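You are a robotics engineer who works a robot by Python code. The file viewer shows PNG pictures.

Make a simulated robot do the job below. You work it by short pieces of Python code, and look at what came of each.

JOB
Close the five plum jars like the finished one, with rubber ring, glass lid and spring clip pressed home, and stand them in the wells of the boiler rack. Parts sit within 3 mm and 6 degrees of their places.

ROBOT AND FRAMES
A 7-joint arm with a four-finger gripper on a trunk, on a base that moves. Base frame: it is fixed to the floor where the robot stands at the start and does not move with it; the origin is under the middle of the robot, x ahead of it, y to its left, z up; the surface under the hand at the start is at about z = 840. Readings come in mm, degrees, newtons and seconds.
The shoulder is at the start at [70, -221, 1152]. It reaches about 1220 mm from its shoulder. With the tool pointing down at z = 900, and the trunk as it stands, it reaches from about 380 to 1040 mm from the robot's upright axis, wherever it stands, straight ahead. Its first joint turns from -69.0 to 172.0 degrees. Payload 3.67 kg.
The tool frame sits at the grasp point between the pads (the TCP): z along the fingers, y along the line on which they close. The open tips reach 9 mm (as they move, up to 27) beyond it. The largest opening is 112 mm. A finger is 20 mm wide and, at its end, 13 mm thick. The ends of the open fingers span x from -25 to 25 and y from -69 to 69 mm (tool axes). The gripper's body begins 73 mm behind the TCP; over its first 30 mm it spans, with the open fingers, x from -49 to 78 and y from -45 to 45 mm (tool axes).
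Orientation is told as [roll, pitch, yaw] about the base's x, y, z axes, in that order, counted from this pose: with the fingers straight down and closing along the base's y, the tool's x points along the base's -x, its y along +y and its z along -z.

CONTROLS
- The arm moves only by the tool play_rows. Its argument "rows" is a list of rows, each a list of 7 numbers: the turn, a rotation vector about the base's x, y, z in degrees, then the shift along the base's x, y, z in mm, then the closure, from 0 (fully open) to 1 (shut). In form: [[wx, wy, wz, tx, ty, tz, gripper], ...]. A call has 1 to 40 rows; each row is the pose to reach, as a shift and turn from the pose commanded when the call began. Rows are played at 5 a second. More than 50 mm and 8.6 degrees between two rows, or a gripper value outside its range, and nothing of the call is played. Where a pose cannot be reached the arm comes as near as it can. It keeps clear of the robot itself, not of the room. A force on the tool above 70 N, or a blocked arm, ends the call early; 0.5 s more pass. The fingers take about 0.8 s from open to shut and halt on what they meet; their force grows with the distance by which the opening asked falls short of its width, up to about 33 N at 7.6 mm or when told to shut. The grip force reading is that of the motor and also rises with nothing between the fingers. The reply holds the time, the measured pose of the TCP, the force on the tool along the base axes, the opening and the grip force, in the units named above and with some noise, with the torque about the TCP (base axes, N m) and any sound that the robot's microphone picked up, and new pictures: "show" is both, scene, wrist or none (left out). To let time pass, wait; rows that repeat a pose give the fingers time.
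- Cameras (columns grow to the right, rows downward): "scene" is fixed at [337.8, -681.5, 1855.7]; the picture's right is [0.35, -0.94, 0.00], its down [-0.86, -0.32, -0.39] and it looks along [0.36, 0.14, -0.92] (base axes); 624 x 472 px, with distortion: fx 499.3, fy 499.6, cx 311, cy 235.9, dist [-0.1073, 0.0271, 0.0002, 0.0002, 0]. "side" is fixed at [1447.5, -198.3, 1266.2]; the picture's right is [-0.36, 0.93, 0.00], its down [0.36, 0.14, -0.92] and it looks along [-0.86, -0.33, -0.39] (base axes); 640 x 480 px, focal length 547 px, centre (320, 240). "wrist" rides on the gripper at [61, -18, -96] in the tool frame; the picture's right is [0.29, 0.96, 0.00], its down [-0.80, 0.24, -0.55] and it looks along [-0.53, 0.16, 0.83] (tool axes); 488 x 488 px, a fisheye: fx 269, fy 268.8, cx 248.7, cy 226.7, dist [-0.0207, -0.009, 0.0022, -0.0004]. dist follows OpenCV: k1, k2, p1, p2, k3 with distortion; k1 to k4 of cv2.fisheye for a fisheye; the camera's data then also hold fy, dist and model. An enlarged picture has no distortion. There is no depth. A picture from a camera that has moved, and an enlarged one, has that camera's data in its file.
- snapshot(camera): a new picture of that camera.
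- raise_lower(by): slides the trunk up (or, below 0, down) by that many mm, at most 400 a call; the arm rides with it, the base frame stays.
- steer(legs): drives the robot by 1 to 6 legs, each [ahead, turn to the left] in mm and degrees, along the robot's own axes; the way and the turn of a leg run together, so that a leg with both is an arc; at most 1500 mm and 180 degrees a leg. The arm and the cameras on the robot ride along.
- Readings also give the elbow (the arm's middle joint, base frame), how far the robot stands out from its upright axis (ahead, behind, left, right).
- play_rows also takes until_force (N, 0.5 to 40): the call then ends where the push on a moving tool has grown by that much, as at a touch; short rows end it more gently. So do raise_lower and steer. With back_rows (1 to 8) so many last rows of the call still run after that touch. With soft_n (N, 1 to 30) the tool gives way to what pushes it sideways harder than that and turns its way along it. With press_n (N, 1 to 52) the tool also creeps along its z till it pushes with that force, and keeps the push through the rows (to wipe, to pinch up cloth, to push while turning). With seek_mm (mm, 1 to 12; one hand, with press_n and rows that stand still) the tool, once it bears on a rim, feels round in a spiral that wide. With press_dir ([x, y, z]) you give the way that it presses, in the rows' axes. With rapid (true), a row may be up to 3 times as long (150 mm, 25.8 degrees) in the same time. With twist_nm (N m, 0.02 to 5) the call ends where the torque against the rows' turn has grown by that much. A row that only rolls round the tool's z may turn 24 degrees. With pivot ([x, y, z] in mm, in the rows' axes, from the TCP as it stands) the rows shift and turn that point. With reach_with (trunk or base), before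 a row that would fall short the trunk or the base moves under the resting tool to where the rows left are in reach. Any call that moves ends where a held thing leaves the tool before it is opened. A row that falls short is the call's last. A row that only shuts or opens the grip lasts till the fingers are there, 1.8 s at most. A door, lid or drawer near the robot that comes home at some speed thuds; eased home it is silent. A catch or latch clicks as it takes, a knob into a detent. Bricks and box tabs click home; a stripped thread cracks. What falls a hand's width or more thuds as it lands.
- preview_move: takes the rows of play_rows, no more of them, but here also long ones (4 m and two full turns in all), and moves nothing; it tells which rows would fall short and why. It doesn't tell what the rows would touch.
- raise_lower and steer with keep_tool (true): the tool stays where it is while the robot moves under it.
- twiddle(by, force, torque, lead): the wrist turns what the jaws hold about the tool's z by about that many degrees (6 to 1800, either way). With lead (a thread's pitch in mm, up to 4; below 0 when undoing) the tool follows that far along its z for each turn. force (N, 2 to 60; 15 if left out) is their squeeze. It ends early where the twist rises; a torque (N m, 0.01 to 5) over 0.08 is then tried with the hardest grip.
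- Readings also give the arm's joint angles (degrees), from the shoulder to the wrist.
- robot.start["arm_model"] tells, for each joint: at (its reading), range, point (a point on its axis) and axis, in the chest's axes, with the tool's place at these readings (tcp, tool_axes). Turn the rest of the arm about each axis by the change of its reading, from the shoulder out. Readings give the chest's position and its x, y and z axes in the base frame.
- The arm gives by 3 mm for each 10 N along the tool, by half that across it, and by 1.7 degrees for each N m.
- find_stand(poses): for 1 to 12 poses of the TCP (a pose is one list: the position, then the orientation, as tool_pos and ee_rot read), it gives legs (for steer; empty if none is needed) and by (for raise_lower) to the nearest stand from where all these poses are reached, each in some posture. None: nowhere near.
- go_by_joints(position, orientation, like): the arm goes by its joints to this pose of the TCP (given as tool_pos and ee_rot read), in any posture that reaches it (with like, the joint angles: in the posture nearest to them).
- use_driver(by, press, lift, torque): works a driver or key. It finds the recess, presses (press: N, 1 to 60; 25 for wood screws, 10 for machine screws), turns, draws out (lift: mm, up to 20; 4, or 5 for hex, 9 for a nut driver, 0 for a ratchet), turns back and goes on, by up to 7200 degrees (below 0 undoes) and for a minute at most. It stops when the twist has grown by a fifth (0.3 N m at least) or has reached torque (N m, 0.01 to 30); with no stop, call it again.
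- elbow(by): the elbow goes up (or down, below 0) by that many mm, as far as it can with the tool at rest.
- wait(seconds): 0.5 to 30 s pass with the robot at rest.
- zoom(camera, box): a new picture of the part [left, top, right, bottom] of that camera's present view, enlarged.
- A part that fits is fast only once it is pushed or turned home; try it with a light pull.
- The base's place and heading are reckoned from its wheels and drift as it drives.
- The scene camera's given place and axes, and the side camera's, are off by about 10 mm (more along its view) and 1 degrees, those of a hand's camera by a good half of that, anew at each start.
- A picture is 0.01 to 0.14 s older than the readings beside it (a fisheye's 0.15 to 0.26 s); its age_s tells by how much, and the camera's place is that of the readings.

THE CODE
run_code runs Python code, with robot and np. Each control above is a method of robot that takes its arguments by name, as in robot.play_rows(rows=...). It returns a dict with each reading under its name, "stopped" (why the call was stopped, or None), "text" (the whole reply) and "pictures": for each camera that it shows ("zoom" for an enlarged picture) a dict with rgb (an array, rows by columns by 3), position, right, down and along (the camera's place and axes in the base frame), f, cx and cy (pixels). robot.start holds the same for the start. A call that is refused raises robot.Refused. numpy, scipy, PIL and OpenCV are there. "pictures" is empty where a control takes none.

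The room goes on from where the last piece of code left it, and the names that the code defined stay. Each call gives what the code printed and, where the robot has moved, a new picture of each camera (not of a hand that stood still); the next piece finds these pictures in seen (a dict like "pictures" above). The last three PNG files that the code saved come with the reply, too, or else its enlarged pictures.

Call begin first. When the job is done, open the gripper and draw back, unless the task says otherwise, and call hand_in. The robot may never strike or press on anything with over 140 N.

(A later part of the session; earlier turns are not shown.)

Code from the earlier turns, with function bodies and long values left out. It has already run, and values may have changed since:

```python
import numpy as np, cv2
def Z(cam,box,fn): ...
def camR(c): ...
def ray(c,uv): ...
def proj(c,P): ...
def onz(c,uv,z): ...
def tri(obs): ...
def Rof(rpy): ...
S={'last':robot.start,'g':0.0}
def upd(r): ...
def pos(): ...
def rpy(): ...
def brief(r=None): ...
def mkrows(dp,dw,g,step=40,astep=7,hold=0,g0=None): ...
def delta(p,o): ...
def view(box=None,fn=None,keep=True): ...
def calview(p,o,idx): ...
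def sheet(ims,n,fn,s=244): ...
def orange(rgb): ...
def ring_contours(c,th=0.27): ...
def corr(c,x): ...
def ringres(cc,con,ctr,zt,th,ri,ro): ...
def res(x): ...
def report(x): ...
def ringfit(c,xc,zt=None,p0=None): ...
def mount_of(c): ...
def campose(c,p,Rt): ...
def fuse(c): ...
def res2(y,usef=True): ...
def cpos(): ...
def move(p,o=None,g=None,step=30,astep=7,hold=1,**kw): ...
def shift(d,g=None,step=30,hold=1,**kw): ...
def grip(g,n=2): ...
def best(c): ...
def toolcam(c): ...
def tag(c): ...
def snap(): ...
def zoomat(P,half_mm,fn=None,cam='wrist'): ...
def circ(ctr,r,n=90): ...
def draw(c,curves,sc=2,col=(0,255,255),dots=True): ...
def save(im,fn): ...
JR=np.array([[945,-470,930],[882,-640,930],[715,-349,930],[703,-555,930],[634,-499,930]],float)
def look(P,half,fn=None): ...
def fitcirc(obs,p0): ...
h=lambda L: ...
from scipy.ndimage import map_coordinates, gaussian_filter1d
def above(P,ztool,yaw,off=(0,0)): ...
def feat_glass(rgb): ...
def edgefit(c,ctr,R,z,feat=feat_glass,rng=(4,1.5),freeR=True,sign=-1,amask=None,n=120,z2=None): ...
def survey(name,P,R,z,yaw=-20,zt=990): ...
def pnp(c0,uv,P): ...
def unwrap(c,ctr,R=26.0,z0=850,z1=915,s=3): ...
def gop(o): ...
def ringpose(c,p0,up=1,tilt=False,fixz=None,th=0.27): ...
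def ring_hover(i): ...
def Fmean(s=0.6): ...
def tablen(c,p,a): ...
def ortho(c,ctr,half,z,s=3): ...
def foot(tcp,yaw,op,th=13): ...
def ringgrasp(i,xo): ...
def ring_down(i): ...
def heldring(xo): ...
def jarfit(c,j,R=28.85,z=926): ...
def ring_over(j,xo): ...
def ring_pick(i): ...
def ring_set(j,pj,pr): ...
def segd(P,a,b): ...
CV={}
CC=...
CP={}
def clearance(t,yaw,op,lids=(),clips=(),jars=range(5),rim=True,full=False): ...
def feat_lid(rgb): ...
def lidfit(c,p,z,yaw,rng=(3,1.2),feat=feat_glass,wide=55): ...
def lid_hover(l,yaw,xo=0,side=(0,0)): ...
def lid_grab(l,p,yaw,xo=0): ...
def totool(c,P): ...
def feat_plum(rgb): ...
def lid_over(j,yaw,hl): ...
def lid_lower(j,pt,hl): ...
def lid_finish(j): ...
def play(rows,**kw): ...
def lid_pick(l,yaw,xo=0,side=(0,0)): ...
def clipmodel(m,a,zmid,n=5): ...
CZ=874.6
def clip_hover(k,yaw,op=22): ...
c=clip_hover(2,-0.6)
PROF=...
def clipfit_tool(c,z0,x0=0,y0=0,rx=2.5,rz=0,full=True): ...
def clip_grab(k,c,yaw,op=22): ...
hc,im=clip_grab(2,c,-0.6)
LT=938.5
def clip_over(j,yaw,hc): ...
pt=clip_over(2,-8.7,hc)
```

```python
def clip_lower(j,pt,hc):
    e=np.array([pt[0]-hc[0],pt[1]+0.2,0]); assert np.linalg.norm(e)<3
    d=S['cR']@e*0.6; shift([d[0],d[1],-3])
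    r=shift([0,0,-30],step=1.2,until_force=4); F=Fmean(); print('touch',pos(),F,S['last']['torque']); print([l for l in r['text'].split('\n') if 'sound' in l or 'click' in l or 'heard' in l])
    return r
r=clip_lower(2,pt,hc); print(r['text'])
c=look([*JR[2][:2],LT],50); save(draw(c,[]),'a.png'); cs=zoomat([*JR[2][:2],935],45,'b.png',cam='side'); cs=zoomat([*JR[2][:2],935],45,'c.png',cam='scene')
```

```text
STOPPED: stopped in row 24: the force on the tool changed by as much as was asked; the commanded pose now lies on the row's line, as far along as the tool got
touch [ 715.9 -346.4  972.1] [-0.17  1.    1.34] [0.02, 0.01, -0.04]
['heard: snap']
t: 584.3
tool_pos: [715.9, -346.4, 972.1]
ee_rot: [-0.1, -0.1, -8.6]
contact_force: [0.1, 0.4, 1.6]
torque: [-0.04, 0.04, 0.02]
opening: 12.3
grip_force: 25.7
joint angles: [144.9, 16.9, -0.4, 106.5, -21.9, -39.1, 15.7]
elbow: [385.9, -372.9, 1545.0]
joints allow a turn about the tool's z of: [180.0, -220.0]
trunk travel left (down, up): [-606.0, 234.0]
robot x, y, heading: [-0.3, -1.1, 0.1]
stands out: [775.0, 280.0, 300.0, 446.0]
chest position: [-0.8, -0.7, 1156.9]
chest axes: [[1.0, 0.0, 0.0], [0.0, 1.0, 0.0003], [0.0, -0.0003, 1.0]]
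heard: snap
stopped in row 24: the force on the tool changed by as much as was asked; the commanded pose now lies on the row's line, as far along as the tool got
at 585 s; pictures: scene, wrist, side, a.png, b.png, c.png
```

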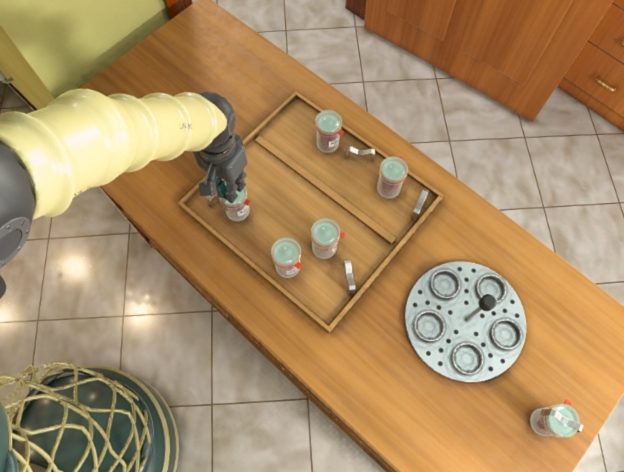

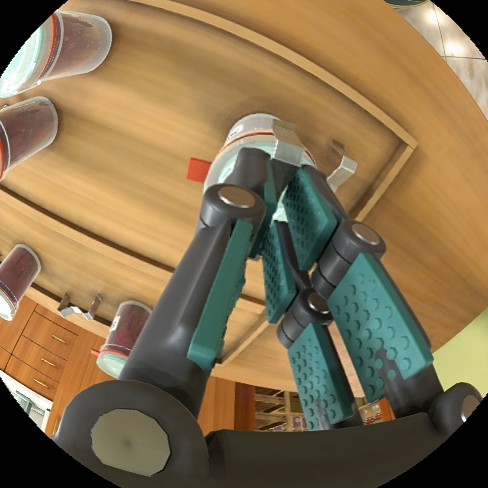

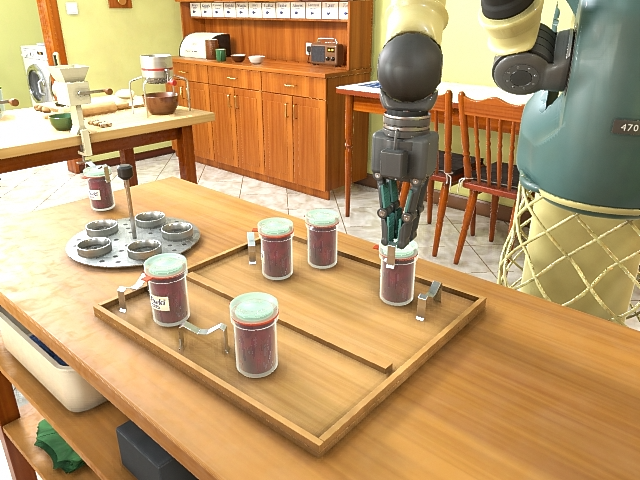

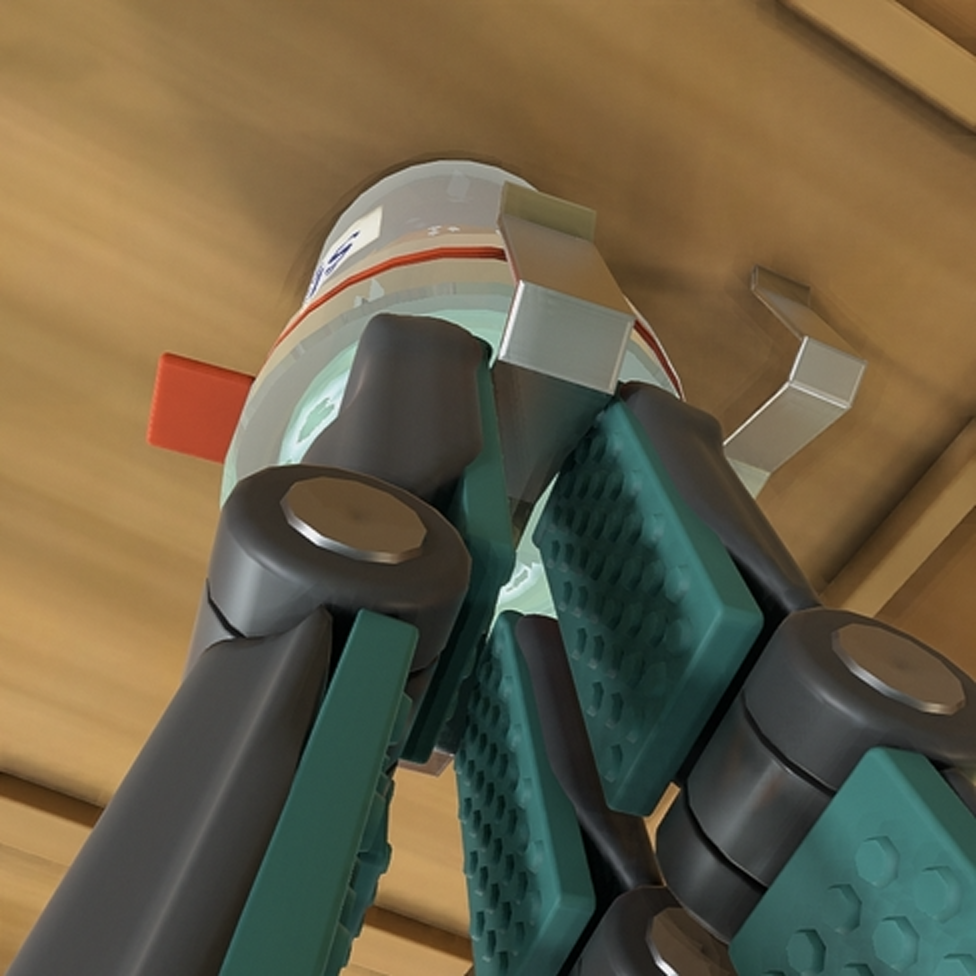

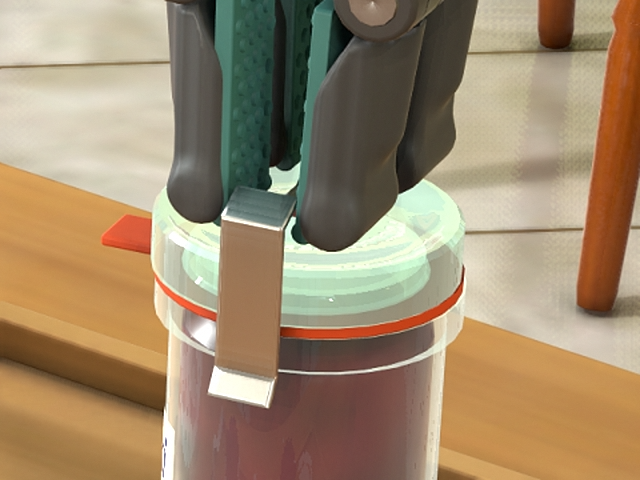

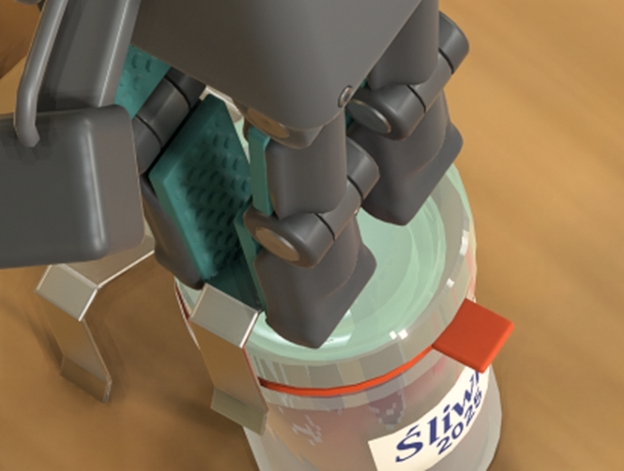

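```python
def heard(r): return [l for l in r['text'].split('\n') if l.startswith('heard')]
def clip_press(j,Fmax=18):
    tot=0
    for k in range(8):
        r=shift([0,0,-1.5]); tot+=1.5; F=Fmean(); print(pos(),F,heard(r),heard(S['last']))
        if F[2]>Fmax: break
    shift([0,0,F[2]*0.3],step=2); print('unloaded',pos(),Fmean())
clip_press(2)
cs0=zoomat([*JR[2][:2],900],65,cam='side')
r=shift([0,0,3],step=1); print('pull',pos(),Fmean(1.5),heard(r))
cs1=zoomat([*JR[2][:2],900],65,cam='side')
sheet([cs0['rgb'],cs1['rgb']],2,'a.png',640)
```

```text
[ 715.8 -346.5  972.1] [0.32 1.08 3.14] [] []
[ 715.5 -346.5  972.1] [1.56 1.74 7.6 ] [] []
[ 715.8 -346.3  971.3] [1.39 0.23 9.11] [] []
[ 715.7 -346.4  971.3] [ 1.21  0.92 11.71] [] []
[ 715.9 -346.4  971.3] [-0.4   0.36 16.57] [] []
[ 715.7 -346.4  971.3] [ 0.63  0.38 18.23] [] []
unloaded [ 715.6 -346.7  971.3] [1.57 1.45 7.17]
pull [ 715.2 -346.1  972.4] [0.25 0.95 0.56] []
at 596 s; pictures: scene, wrist, side, a.png
```

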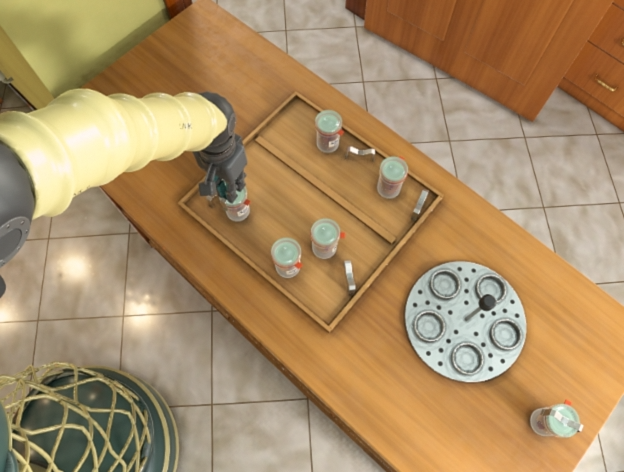

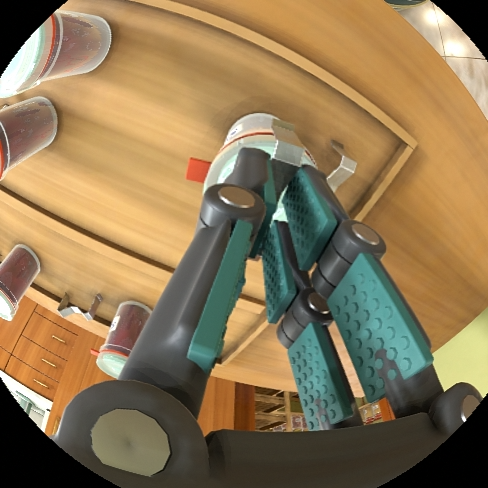

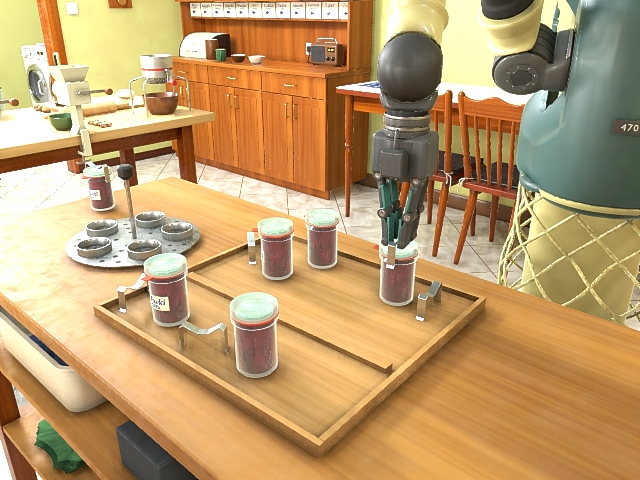

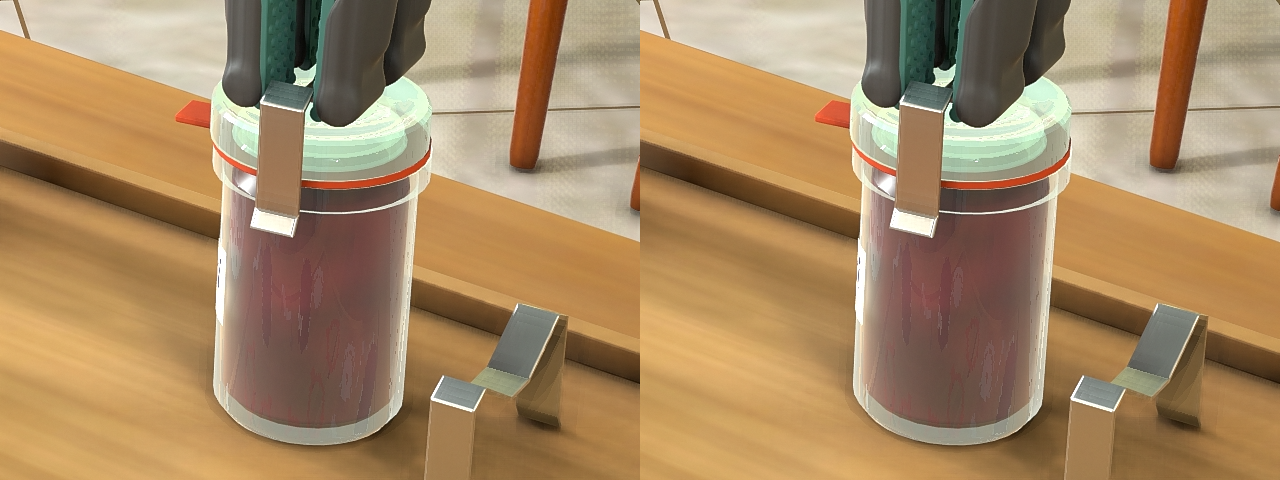

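```python
r=shift([0,0,4],step=1); print('pull',pos(),Fmean(1.5),heard(r))
cs1=zoomat([*JR[2][:2],900],65,cam='side')
sheet([cs0['rgb'],cs1['rgb']],2,'a.png',640)
```

```text
pull [ 716.2 -346.5  974.6] [ 0.14 -0.02 -2.91] []
at 599 s; pictures: scene, wrist, side, a.png
```

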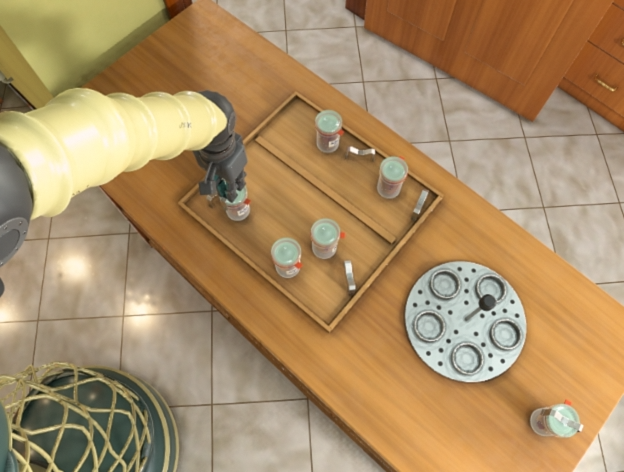

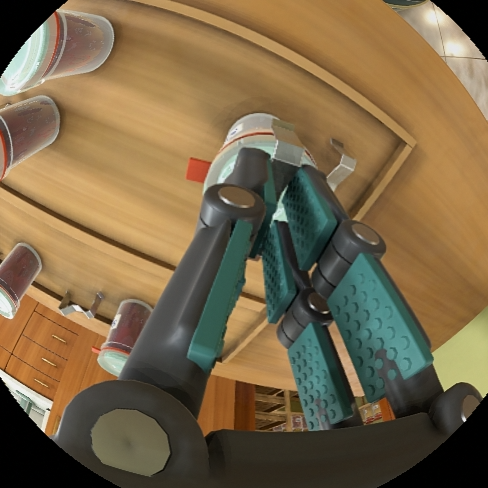

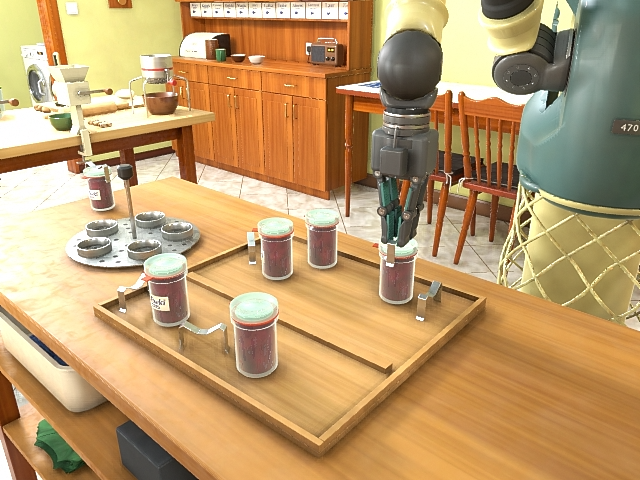

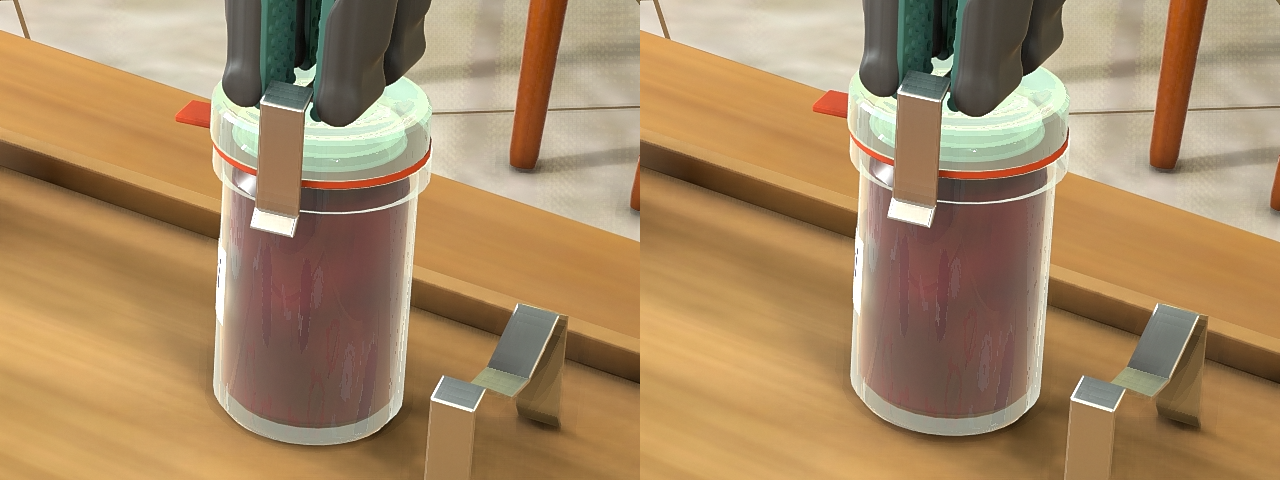

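```python
shift([0,0,2]); r=shift([-5,-25,0],step=3,until_force=3)
r=shift([0,0,-9],step=0.8,until_force=4); print(pos(),Fmean(),heard(r))
def clip_release(j):
    play([[0,0,0,0,0,0,gop(o)] for o in (10,15,22,22)]); shift([0,0,12],step=4); shift([0,0,38],step=15)
    c=look([*JR[j][:2],LT],48); cs=zoomat([*JR[j][:2],925],45,cam='side')
    sheet([draw(c,[]),draw(cs,[])],2,f'k{j}.png',600)
JR[2][:2]+=[-5,-25]
clip_release(2)
```

```text
STOPPED: stopped in row 11: the force on the tool changed by as much as was asked; the commanded pose now lies on the row's line, as far along as the tool got
[ 710.3 -373.   971.3] [-0.26  0.   -1.61] []
at 609 s; pictures: scene, wrist, side, k2.png
```

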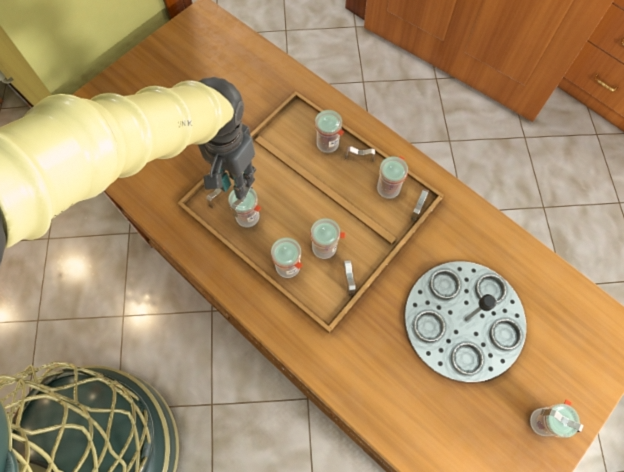

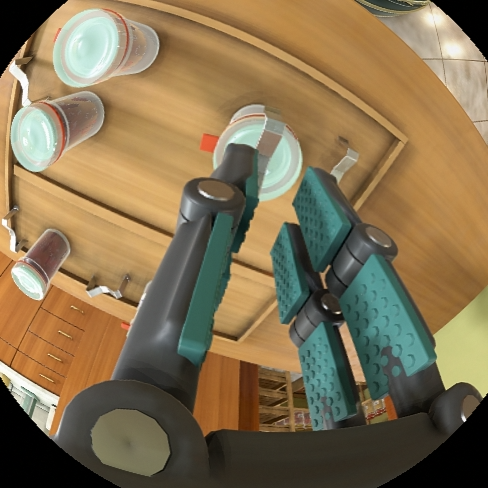

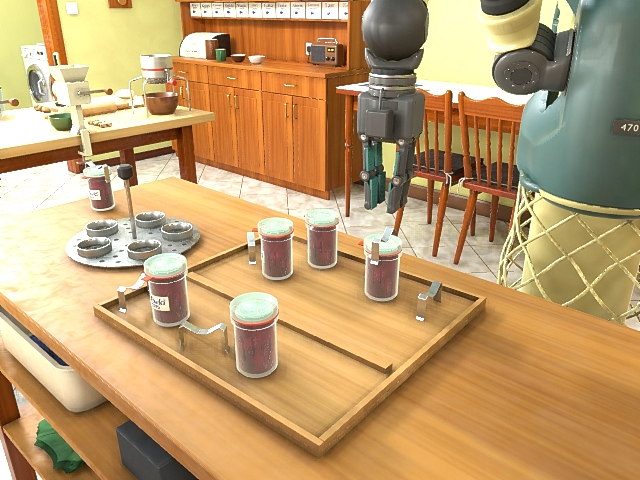

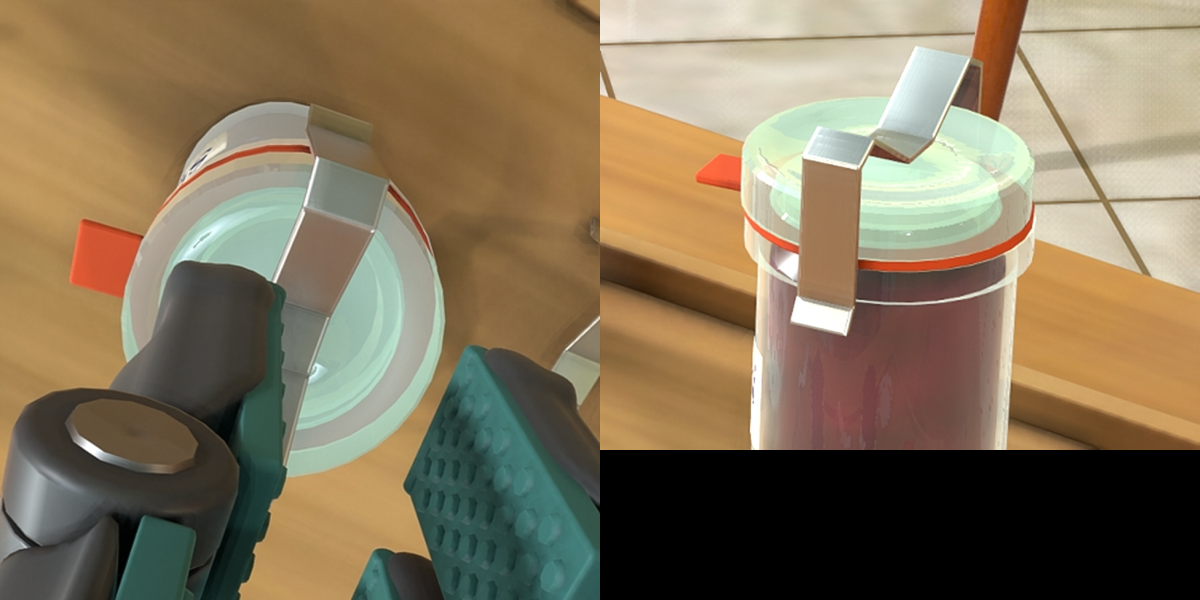

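```python
def clip_grab(k,c,yaw,op=22):
    zt=totool(c,[*CP[k][0][:2],CZ]); b,im=clipfit_tool(c,zt[2],zt[0],zt[1]); print('expected',zt,'fit',b)
    d=S['cR']@np.array([b[0],b[1],0]); assert np.linalg.norm(d)<3
    r=shift([d[0],d[1],-(b[2]-40)],step=3,until_force=3); assert not r['stopped']
    r=shift([0,0,-11.0],step=2,until_force=3); assert not r['stopped']
    c=look([*CP[k][0][:2],872],45); zt=totool(c,[*CP[k][0][:2],CZ]); b,im=clipfit_tool(c,zt[2],rx=2.5,full=False); print('down',b,pos())
    if abs(b[1])>0.9: shift(S['cR']@np.array([0,b[1],0]))
    play([[0,0,0,0,0,0,gop(o)] for o in (15,12,9,6,3,3,3)]); brief()
    r=shift([0,0,10],step=3); assert not r['stopped']
    c=look(cpos()-[0,0,30],45); b,im=clipfit_tool(c,29.3,rz=1.2,rx=2.5,full=False); print('held',b); 
    save(cv2.resize(im,(600,600),interpolation=cv2.INTER_AREA),'h.png')
    return b
def clip_hover(k,yaw,op=22):
    m,a=CP[k]; p=cpos()
    if p[2]<1010: move([p[0],p[1],1015])
    move([m[0],m[1],1015],yaw,g=gop(op)); r=move([m[0],m[1],975],yaw)
    r=move([m[0],m[1],922],yaw,step=5,until_force=3); assert not r['stopped']
    return look([m[0],m[1],872],48)
c=clip_hover(3,-12.6); hc=clip_grab(3,c,-12.6)
pt=clip_over(4,-22.4,hc)
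r=clip_lower(4,pt,hc)
cs=zoomat([*JR[4][:2],935],45,'b.png',cam='side')
```

```text
expected [ 0.12  1.   47.3 ] fit [ 0.17  1.05 47.3 ]
down [-0.25  0.35 28.  ] [ 733.  -292.1  903. ]
t 619.4 pos [732.9, -292.1, 903.4] rot [-0.2, 0.2, -12.5] F [0.5, -0.1, 1.3] T [-0.04, 0.01, 0.02] open 12.2 gf 24.9 stop None
held [ 0.2  -0.25 28.5 ]
lid top view [ 636.29 -500.3 ] [ 1.99 -0.64] 1.0
lid in tool [ 0.63 -0.49 61.94] 0.65
STOPPED: stopped in row 26: the force on the tool changed by as much as was asked; the commanded pose now lies on the row's line, as far along as the tool got
touch [ 635.9 -500.9  969.7] [-0.27  0.62  1.27] [-0.03, 0.04, -0.01]
['heard: snap']
at 637 s; pictures: scene, wrist, side, h.png, a.png, b.png
```

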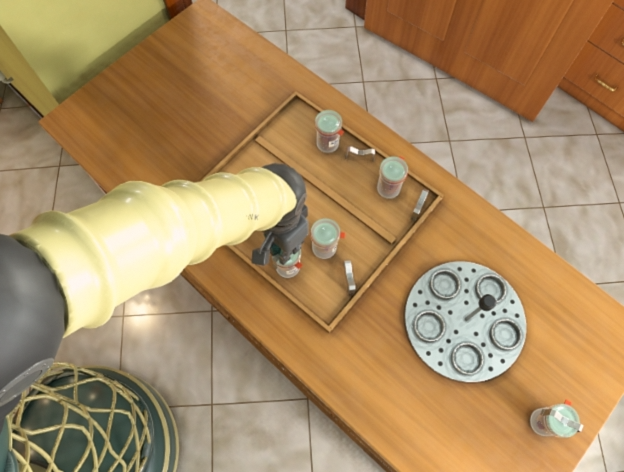

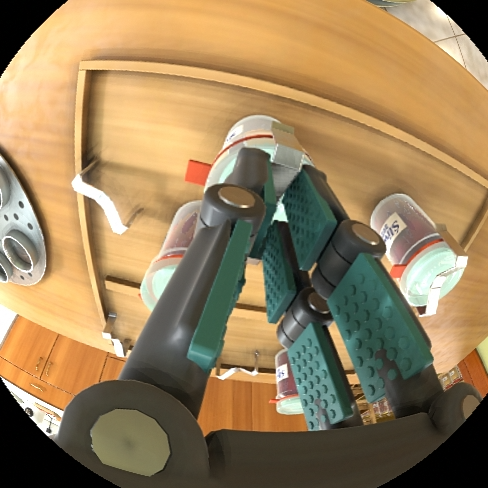

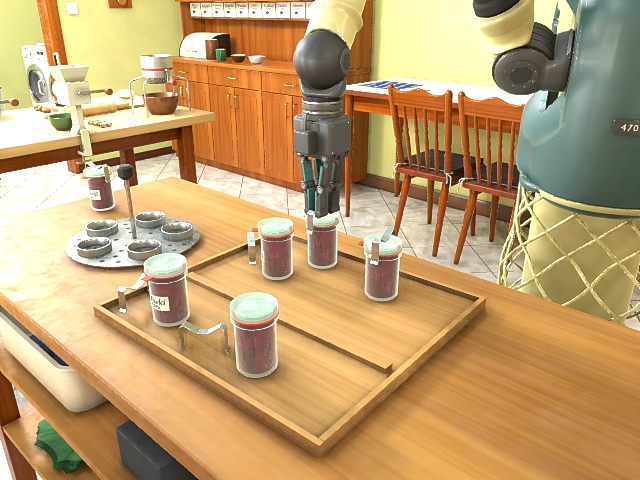

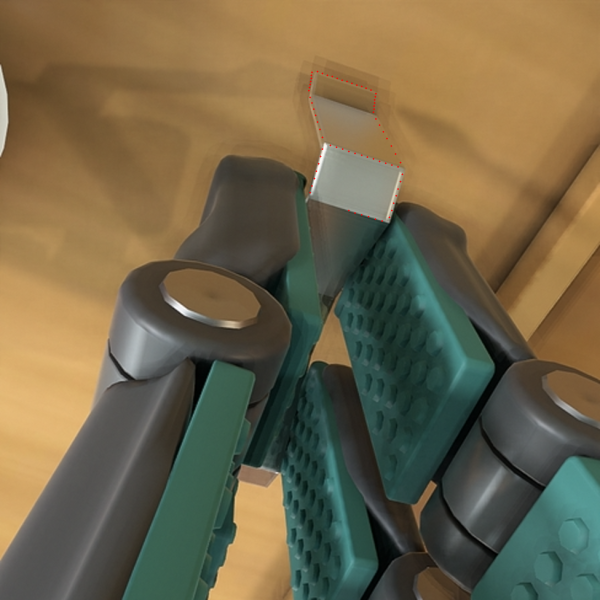

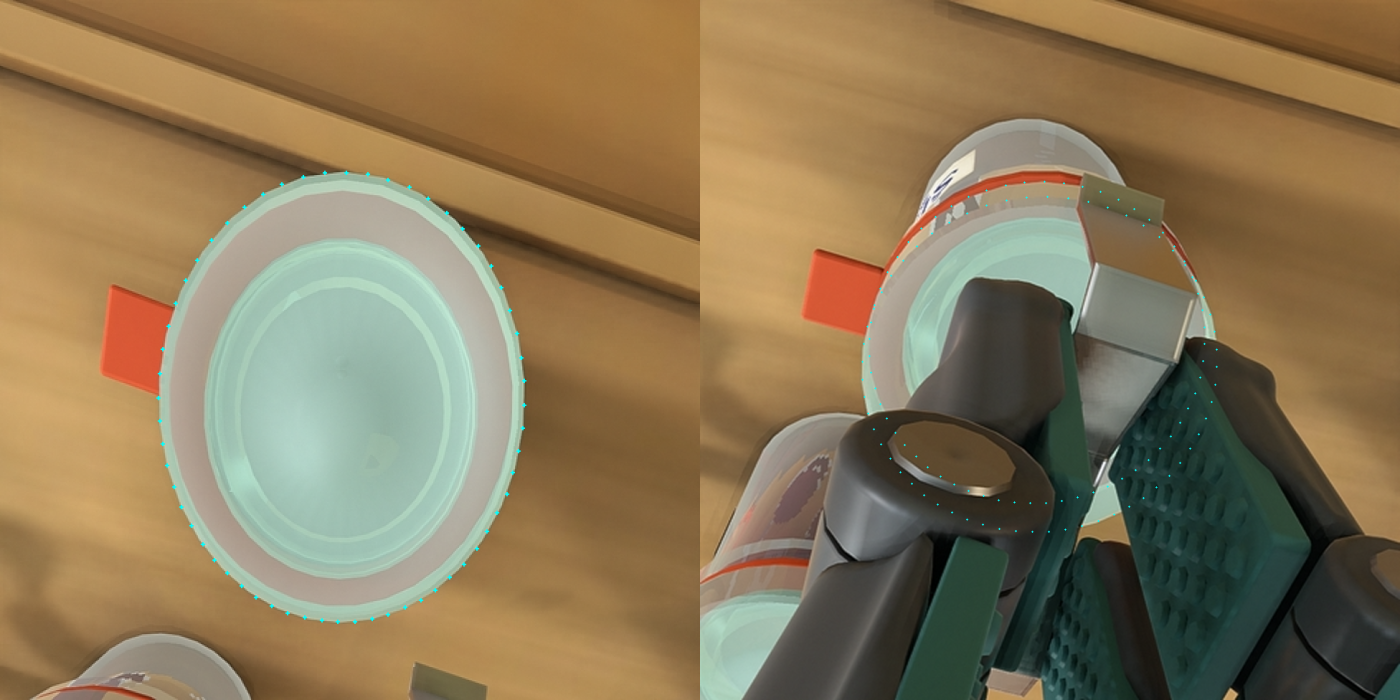

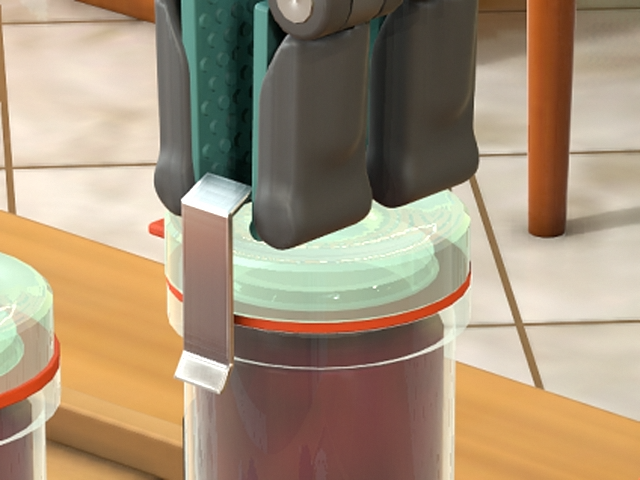

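```python
def clip_finish(j):
    r=shift([0,0,-6],step=1); F=Fmean(); print('press',pos(),F,heard(r))
    r=shift([0,0,F[2]/2.2+3.5],step=1.2); F=Fmean(1.2); print('pull',pos(),F,heard(r))
    assert F[2]<-1.8
    r=shift([0,0,-7],step=0.8,until_force=4); F=Fmean(); print('set',pos(),F)
    if F[2]<-0.5: shift([0,0,-0.8])
    clip_release(j)
clip_finish(4)
c=clip_hover(4,29.7); hc=clip_grab(4,c,29.7)
pt=clip_over(3,16.1,hc)
r=clip_lower(3,pt,hc)
```

```text
press [ 636.  -500.6  969.6] [-1.52 -0.23 14.71] []
pull [ 635.2 -500.1  972.7] [ 0.13  0.11 -3.15] []
STOPPED: stopped in row 9: the force on the tool changed by as much as was asked; the commanded pose now lies on the row's line, as far along as the tool got
set [ 637.2 -499.5  969.9] [-0.19  1.01  1.21]
expected [-0.16  0.19 47.58] fit [ 0.19 -0.21 47.58]
down [ 1.25  0.2  28.47] [ 657.2 -628.8  903. ]
t 660.9 pos [656.9, -628.9, 902.8] rot [-0.1, -0.1, 29.7] F [0.1, 0.4, -0.5] T [-0.01, 0.0, -0.02] open 12.1 gf 25.9 stop None
held [ 1.1  -0.25 28.1 ]
lid top view [ 702.61 -557.5 ] [ 0.23 -1.53] 1.0
lid in tool [ 1.28 -0.66 62.71] 0.6
STOPPED: stopped in row 25: the force on the tool changed by as much as was asked; the commanded pose now lies on the row's line, as far along as the tool got
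touch [ 702.  -555.   969.6] [1.11 0.95 0.37] [0.04, -0.09, 0.0]
['heard: snap']
at 677 s; pictures: scene, wrist, side, k4.png, h.png, a.png
```

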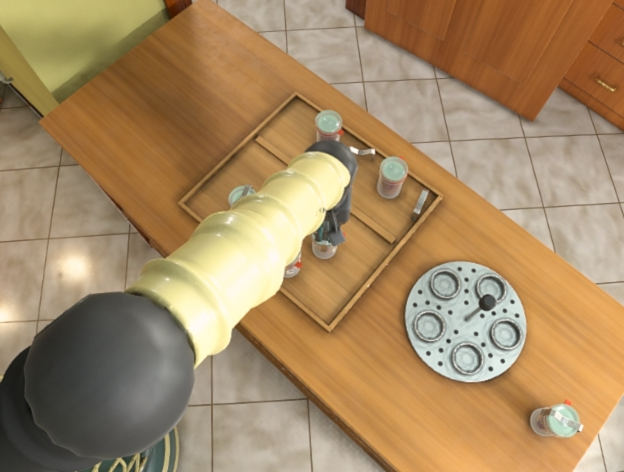

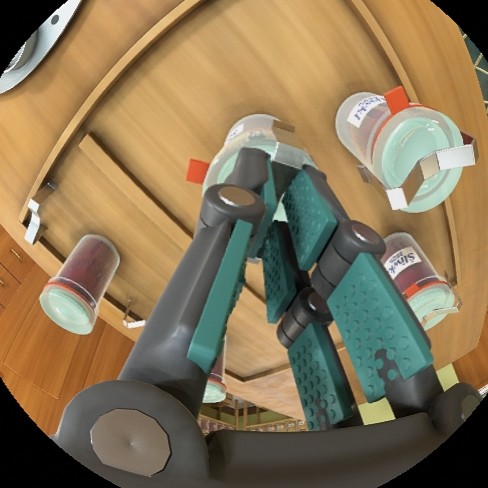

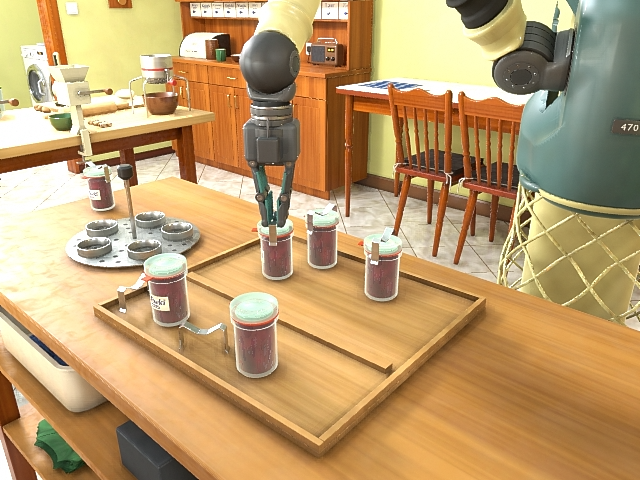

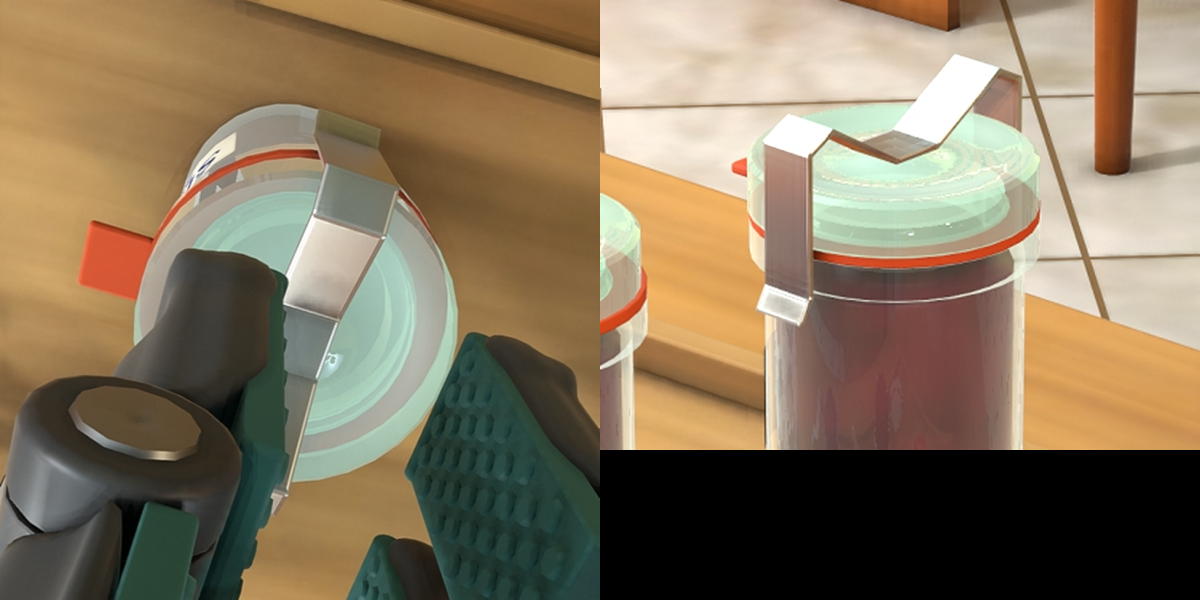

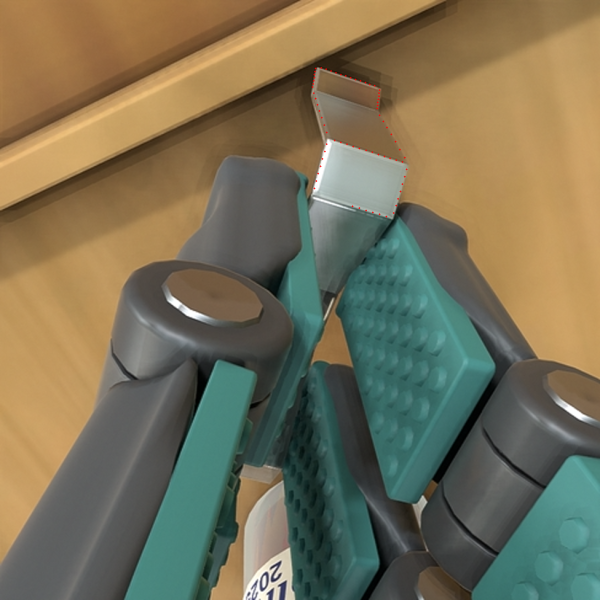

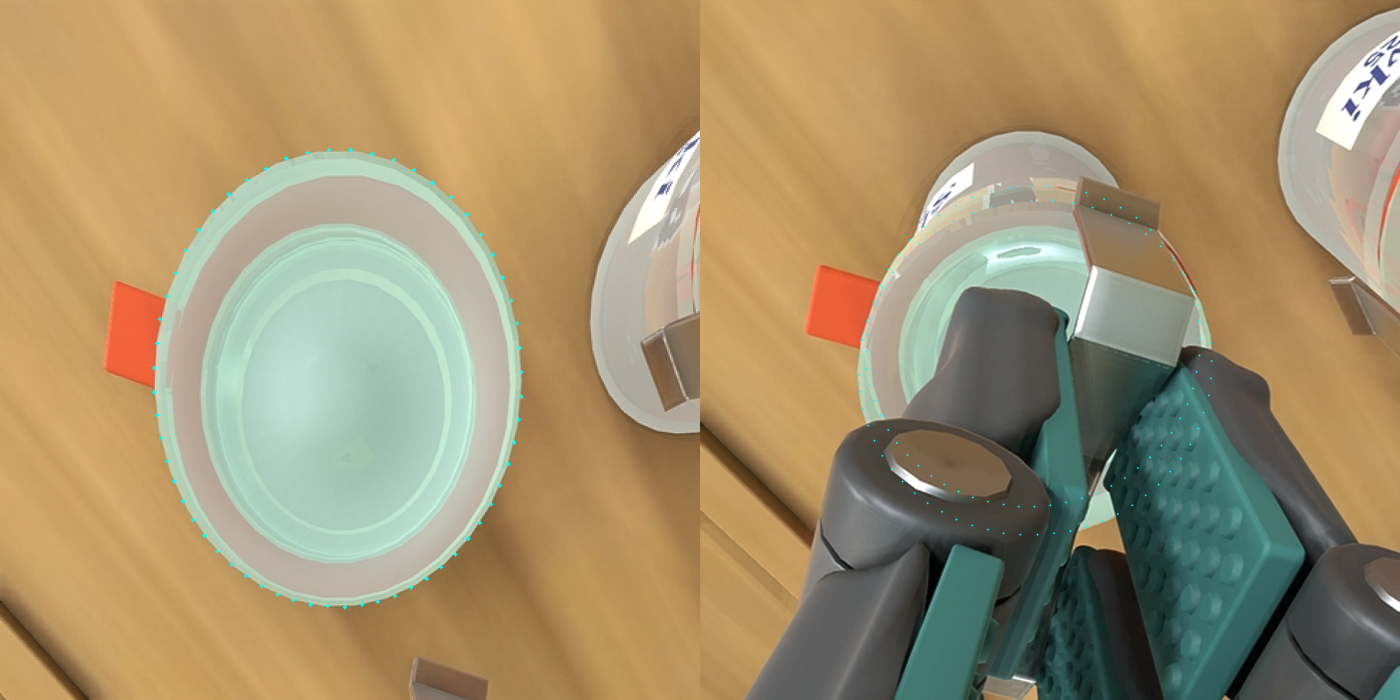

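```python
clip_finish(3)
c=clip_hover(0,-75.2); hc=clip_grab(0,c,-75.2)
pt=clip_over(1,-99.3,hc); print(S['last']['chest axes'])
r=clip_lower(1,pt,hc)
```

```text
press [ 703.3 -556.8  970.4] [ 1.25  1.67 13.4 ] []
pull [ 703.9 -557.4  972.6] [-0.13 -0.13 -2.65] []
STOPPED: stopped in row 7: the force on the tool changed by as much as was asked; the commanded pose now lies on the row's line, as far along as the tool got
set [ 704.  -555.9  969.8] [-0.2  -1.25  1.46]
expected [-1.31  0.59 47.49] fit [-1.41 -0.11 47.49]
down [ 0.65 -0.7  29.29] [ 939.6 -553.1  903.8]
t 702.4 pos [938.7, -554.6, 904.1] rot [-0.1, 0.1, -75.3] F [0.4, -0.3, -0.9] T [0.0, 0.02, -0.01] open 12.2 gf 25.6 stop None
held [ 0.65 -0.55 28.1 ]
lid top view [ 888.25 -638.72] [-0.58  0.45] 1.0
lid in tool [ 0.43 -0.42 61.76] 0.48
[[1.0, 0.0, -0.0004], [0.0, 1.0, 0.0008], [0.0004, -0.0008, 1.0]]
STOPPED: stopped in row 17: the force on the tool changed by as much as was asked; the commanded pose now lies on the row's line, as far along as the tool got
touch [ 888.3 -638.7  979.7] [-0.21 -0.25  0.  ] [-0.04, -0.02, 0.02]
[]
at 717 s; pictures: scene, wrist, side, k3.png, h.png, a.png
```

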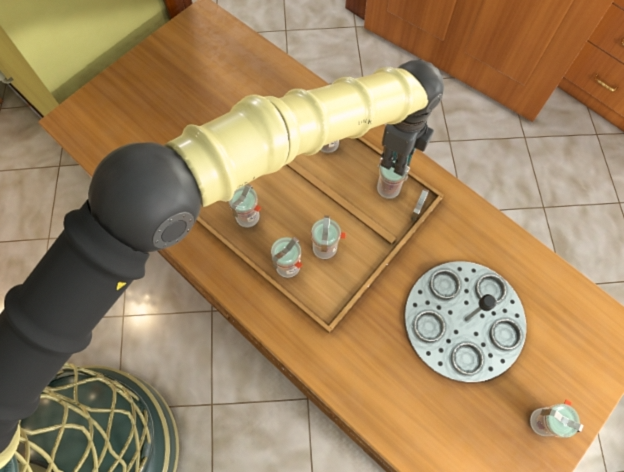

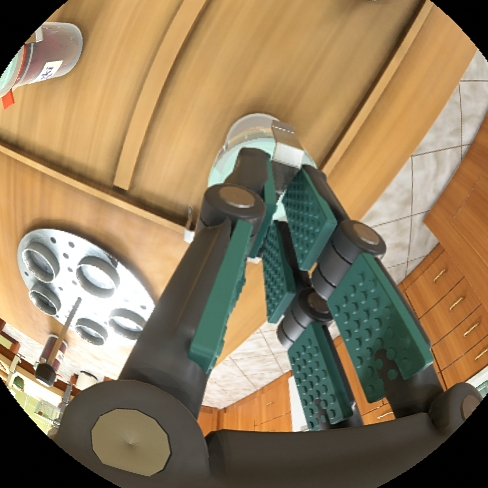

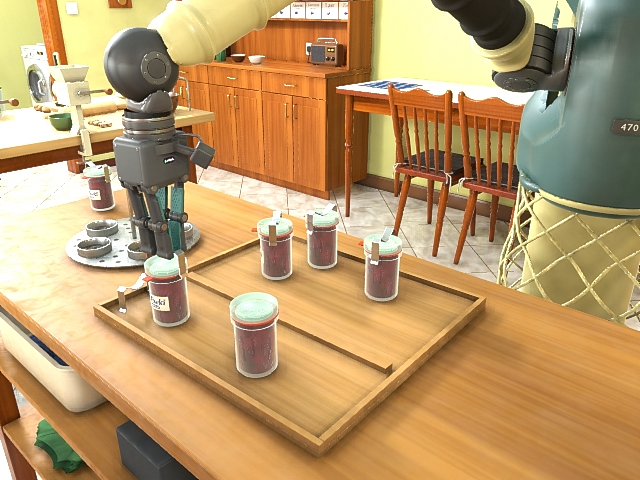

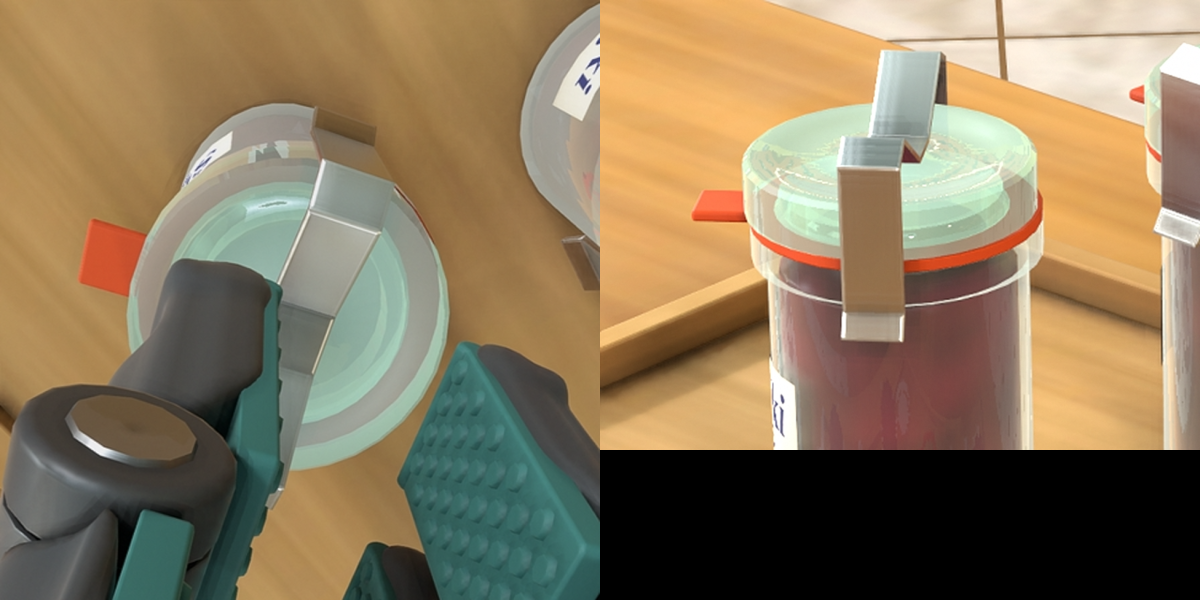

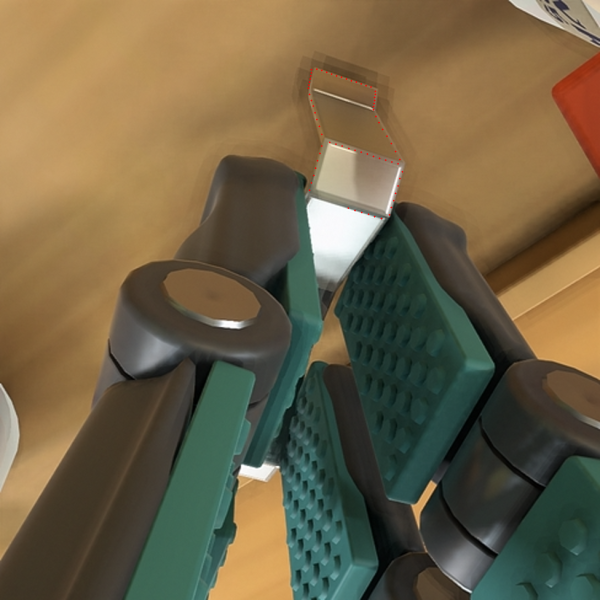

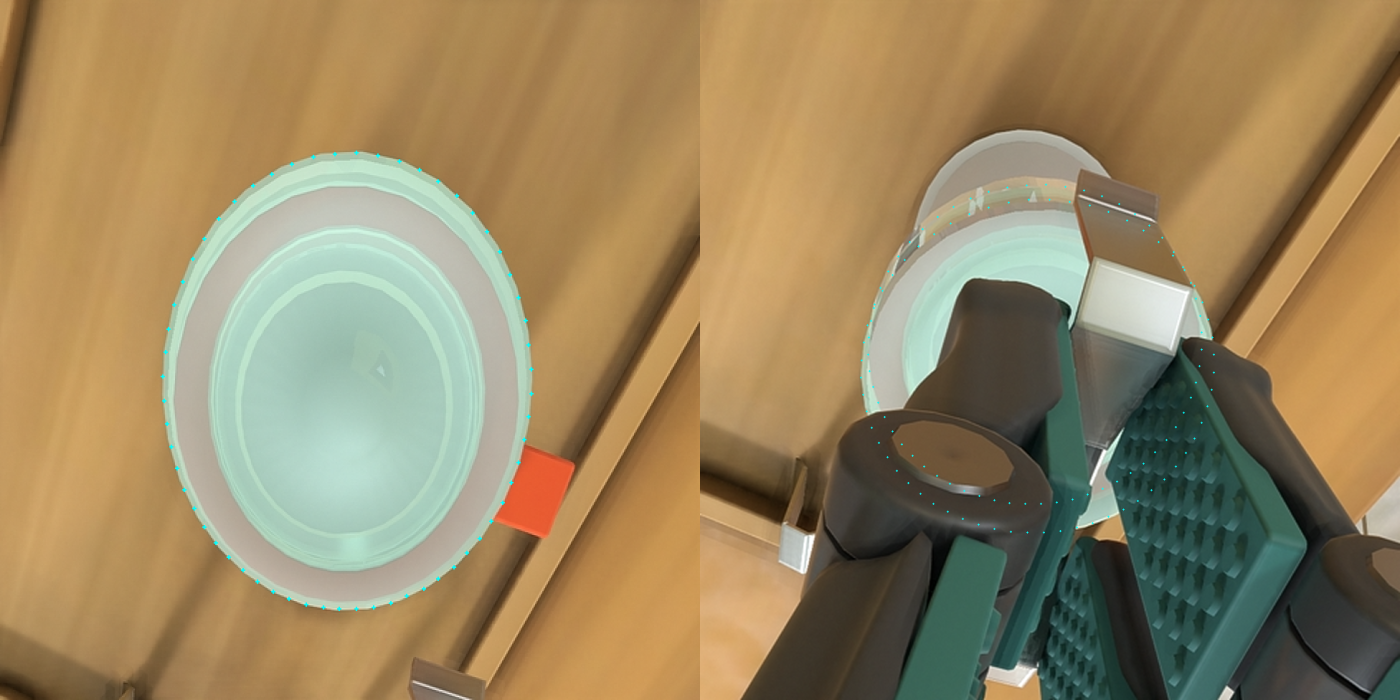

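```python
cs=zoomat([*JR[1][:2],935],45,'b.png',cam='side'); cs=zoomat([*JR[1][:2],935],45,'c.png',cam='scene')
for k in range(2):
    r=shift([0,0,-1]); F=Fmean(1); print(pos(),F,S['last']['torque'],heard(r))
c=look([*JR[1][:2],LT],50); save(draw(c,[]),'a.png')
```

```text
[ 889.4 -638.8  978.5] [-0.06 -0.04 -0.1 ] [0.02, 0.02, 0.02] []
[ 888.6 -640.   978.3] [-0.12  0.1  -0.58] [0.0, 0.04, 0.02] []
at 721 s; pictures: scene, wrist, side, b.png, c.png, a.png
```

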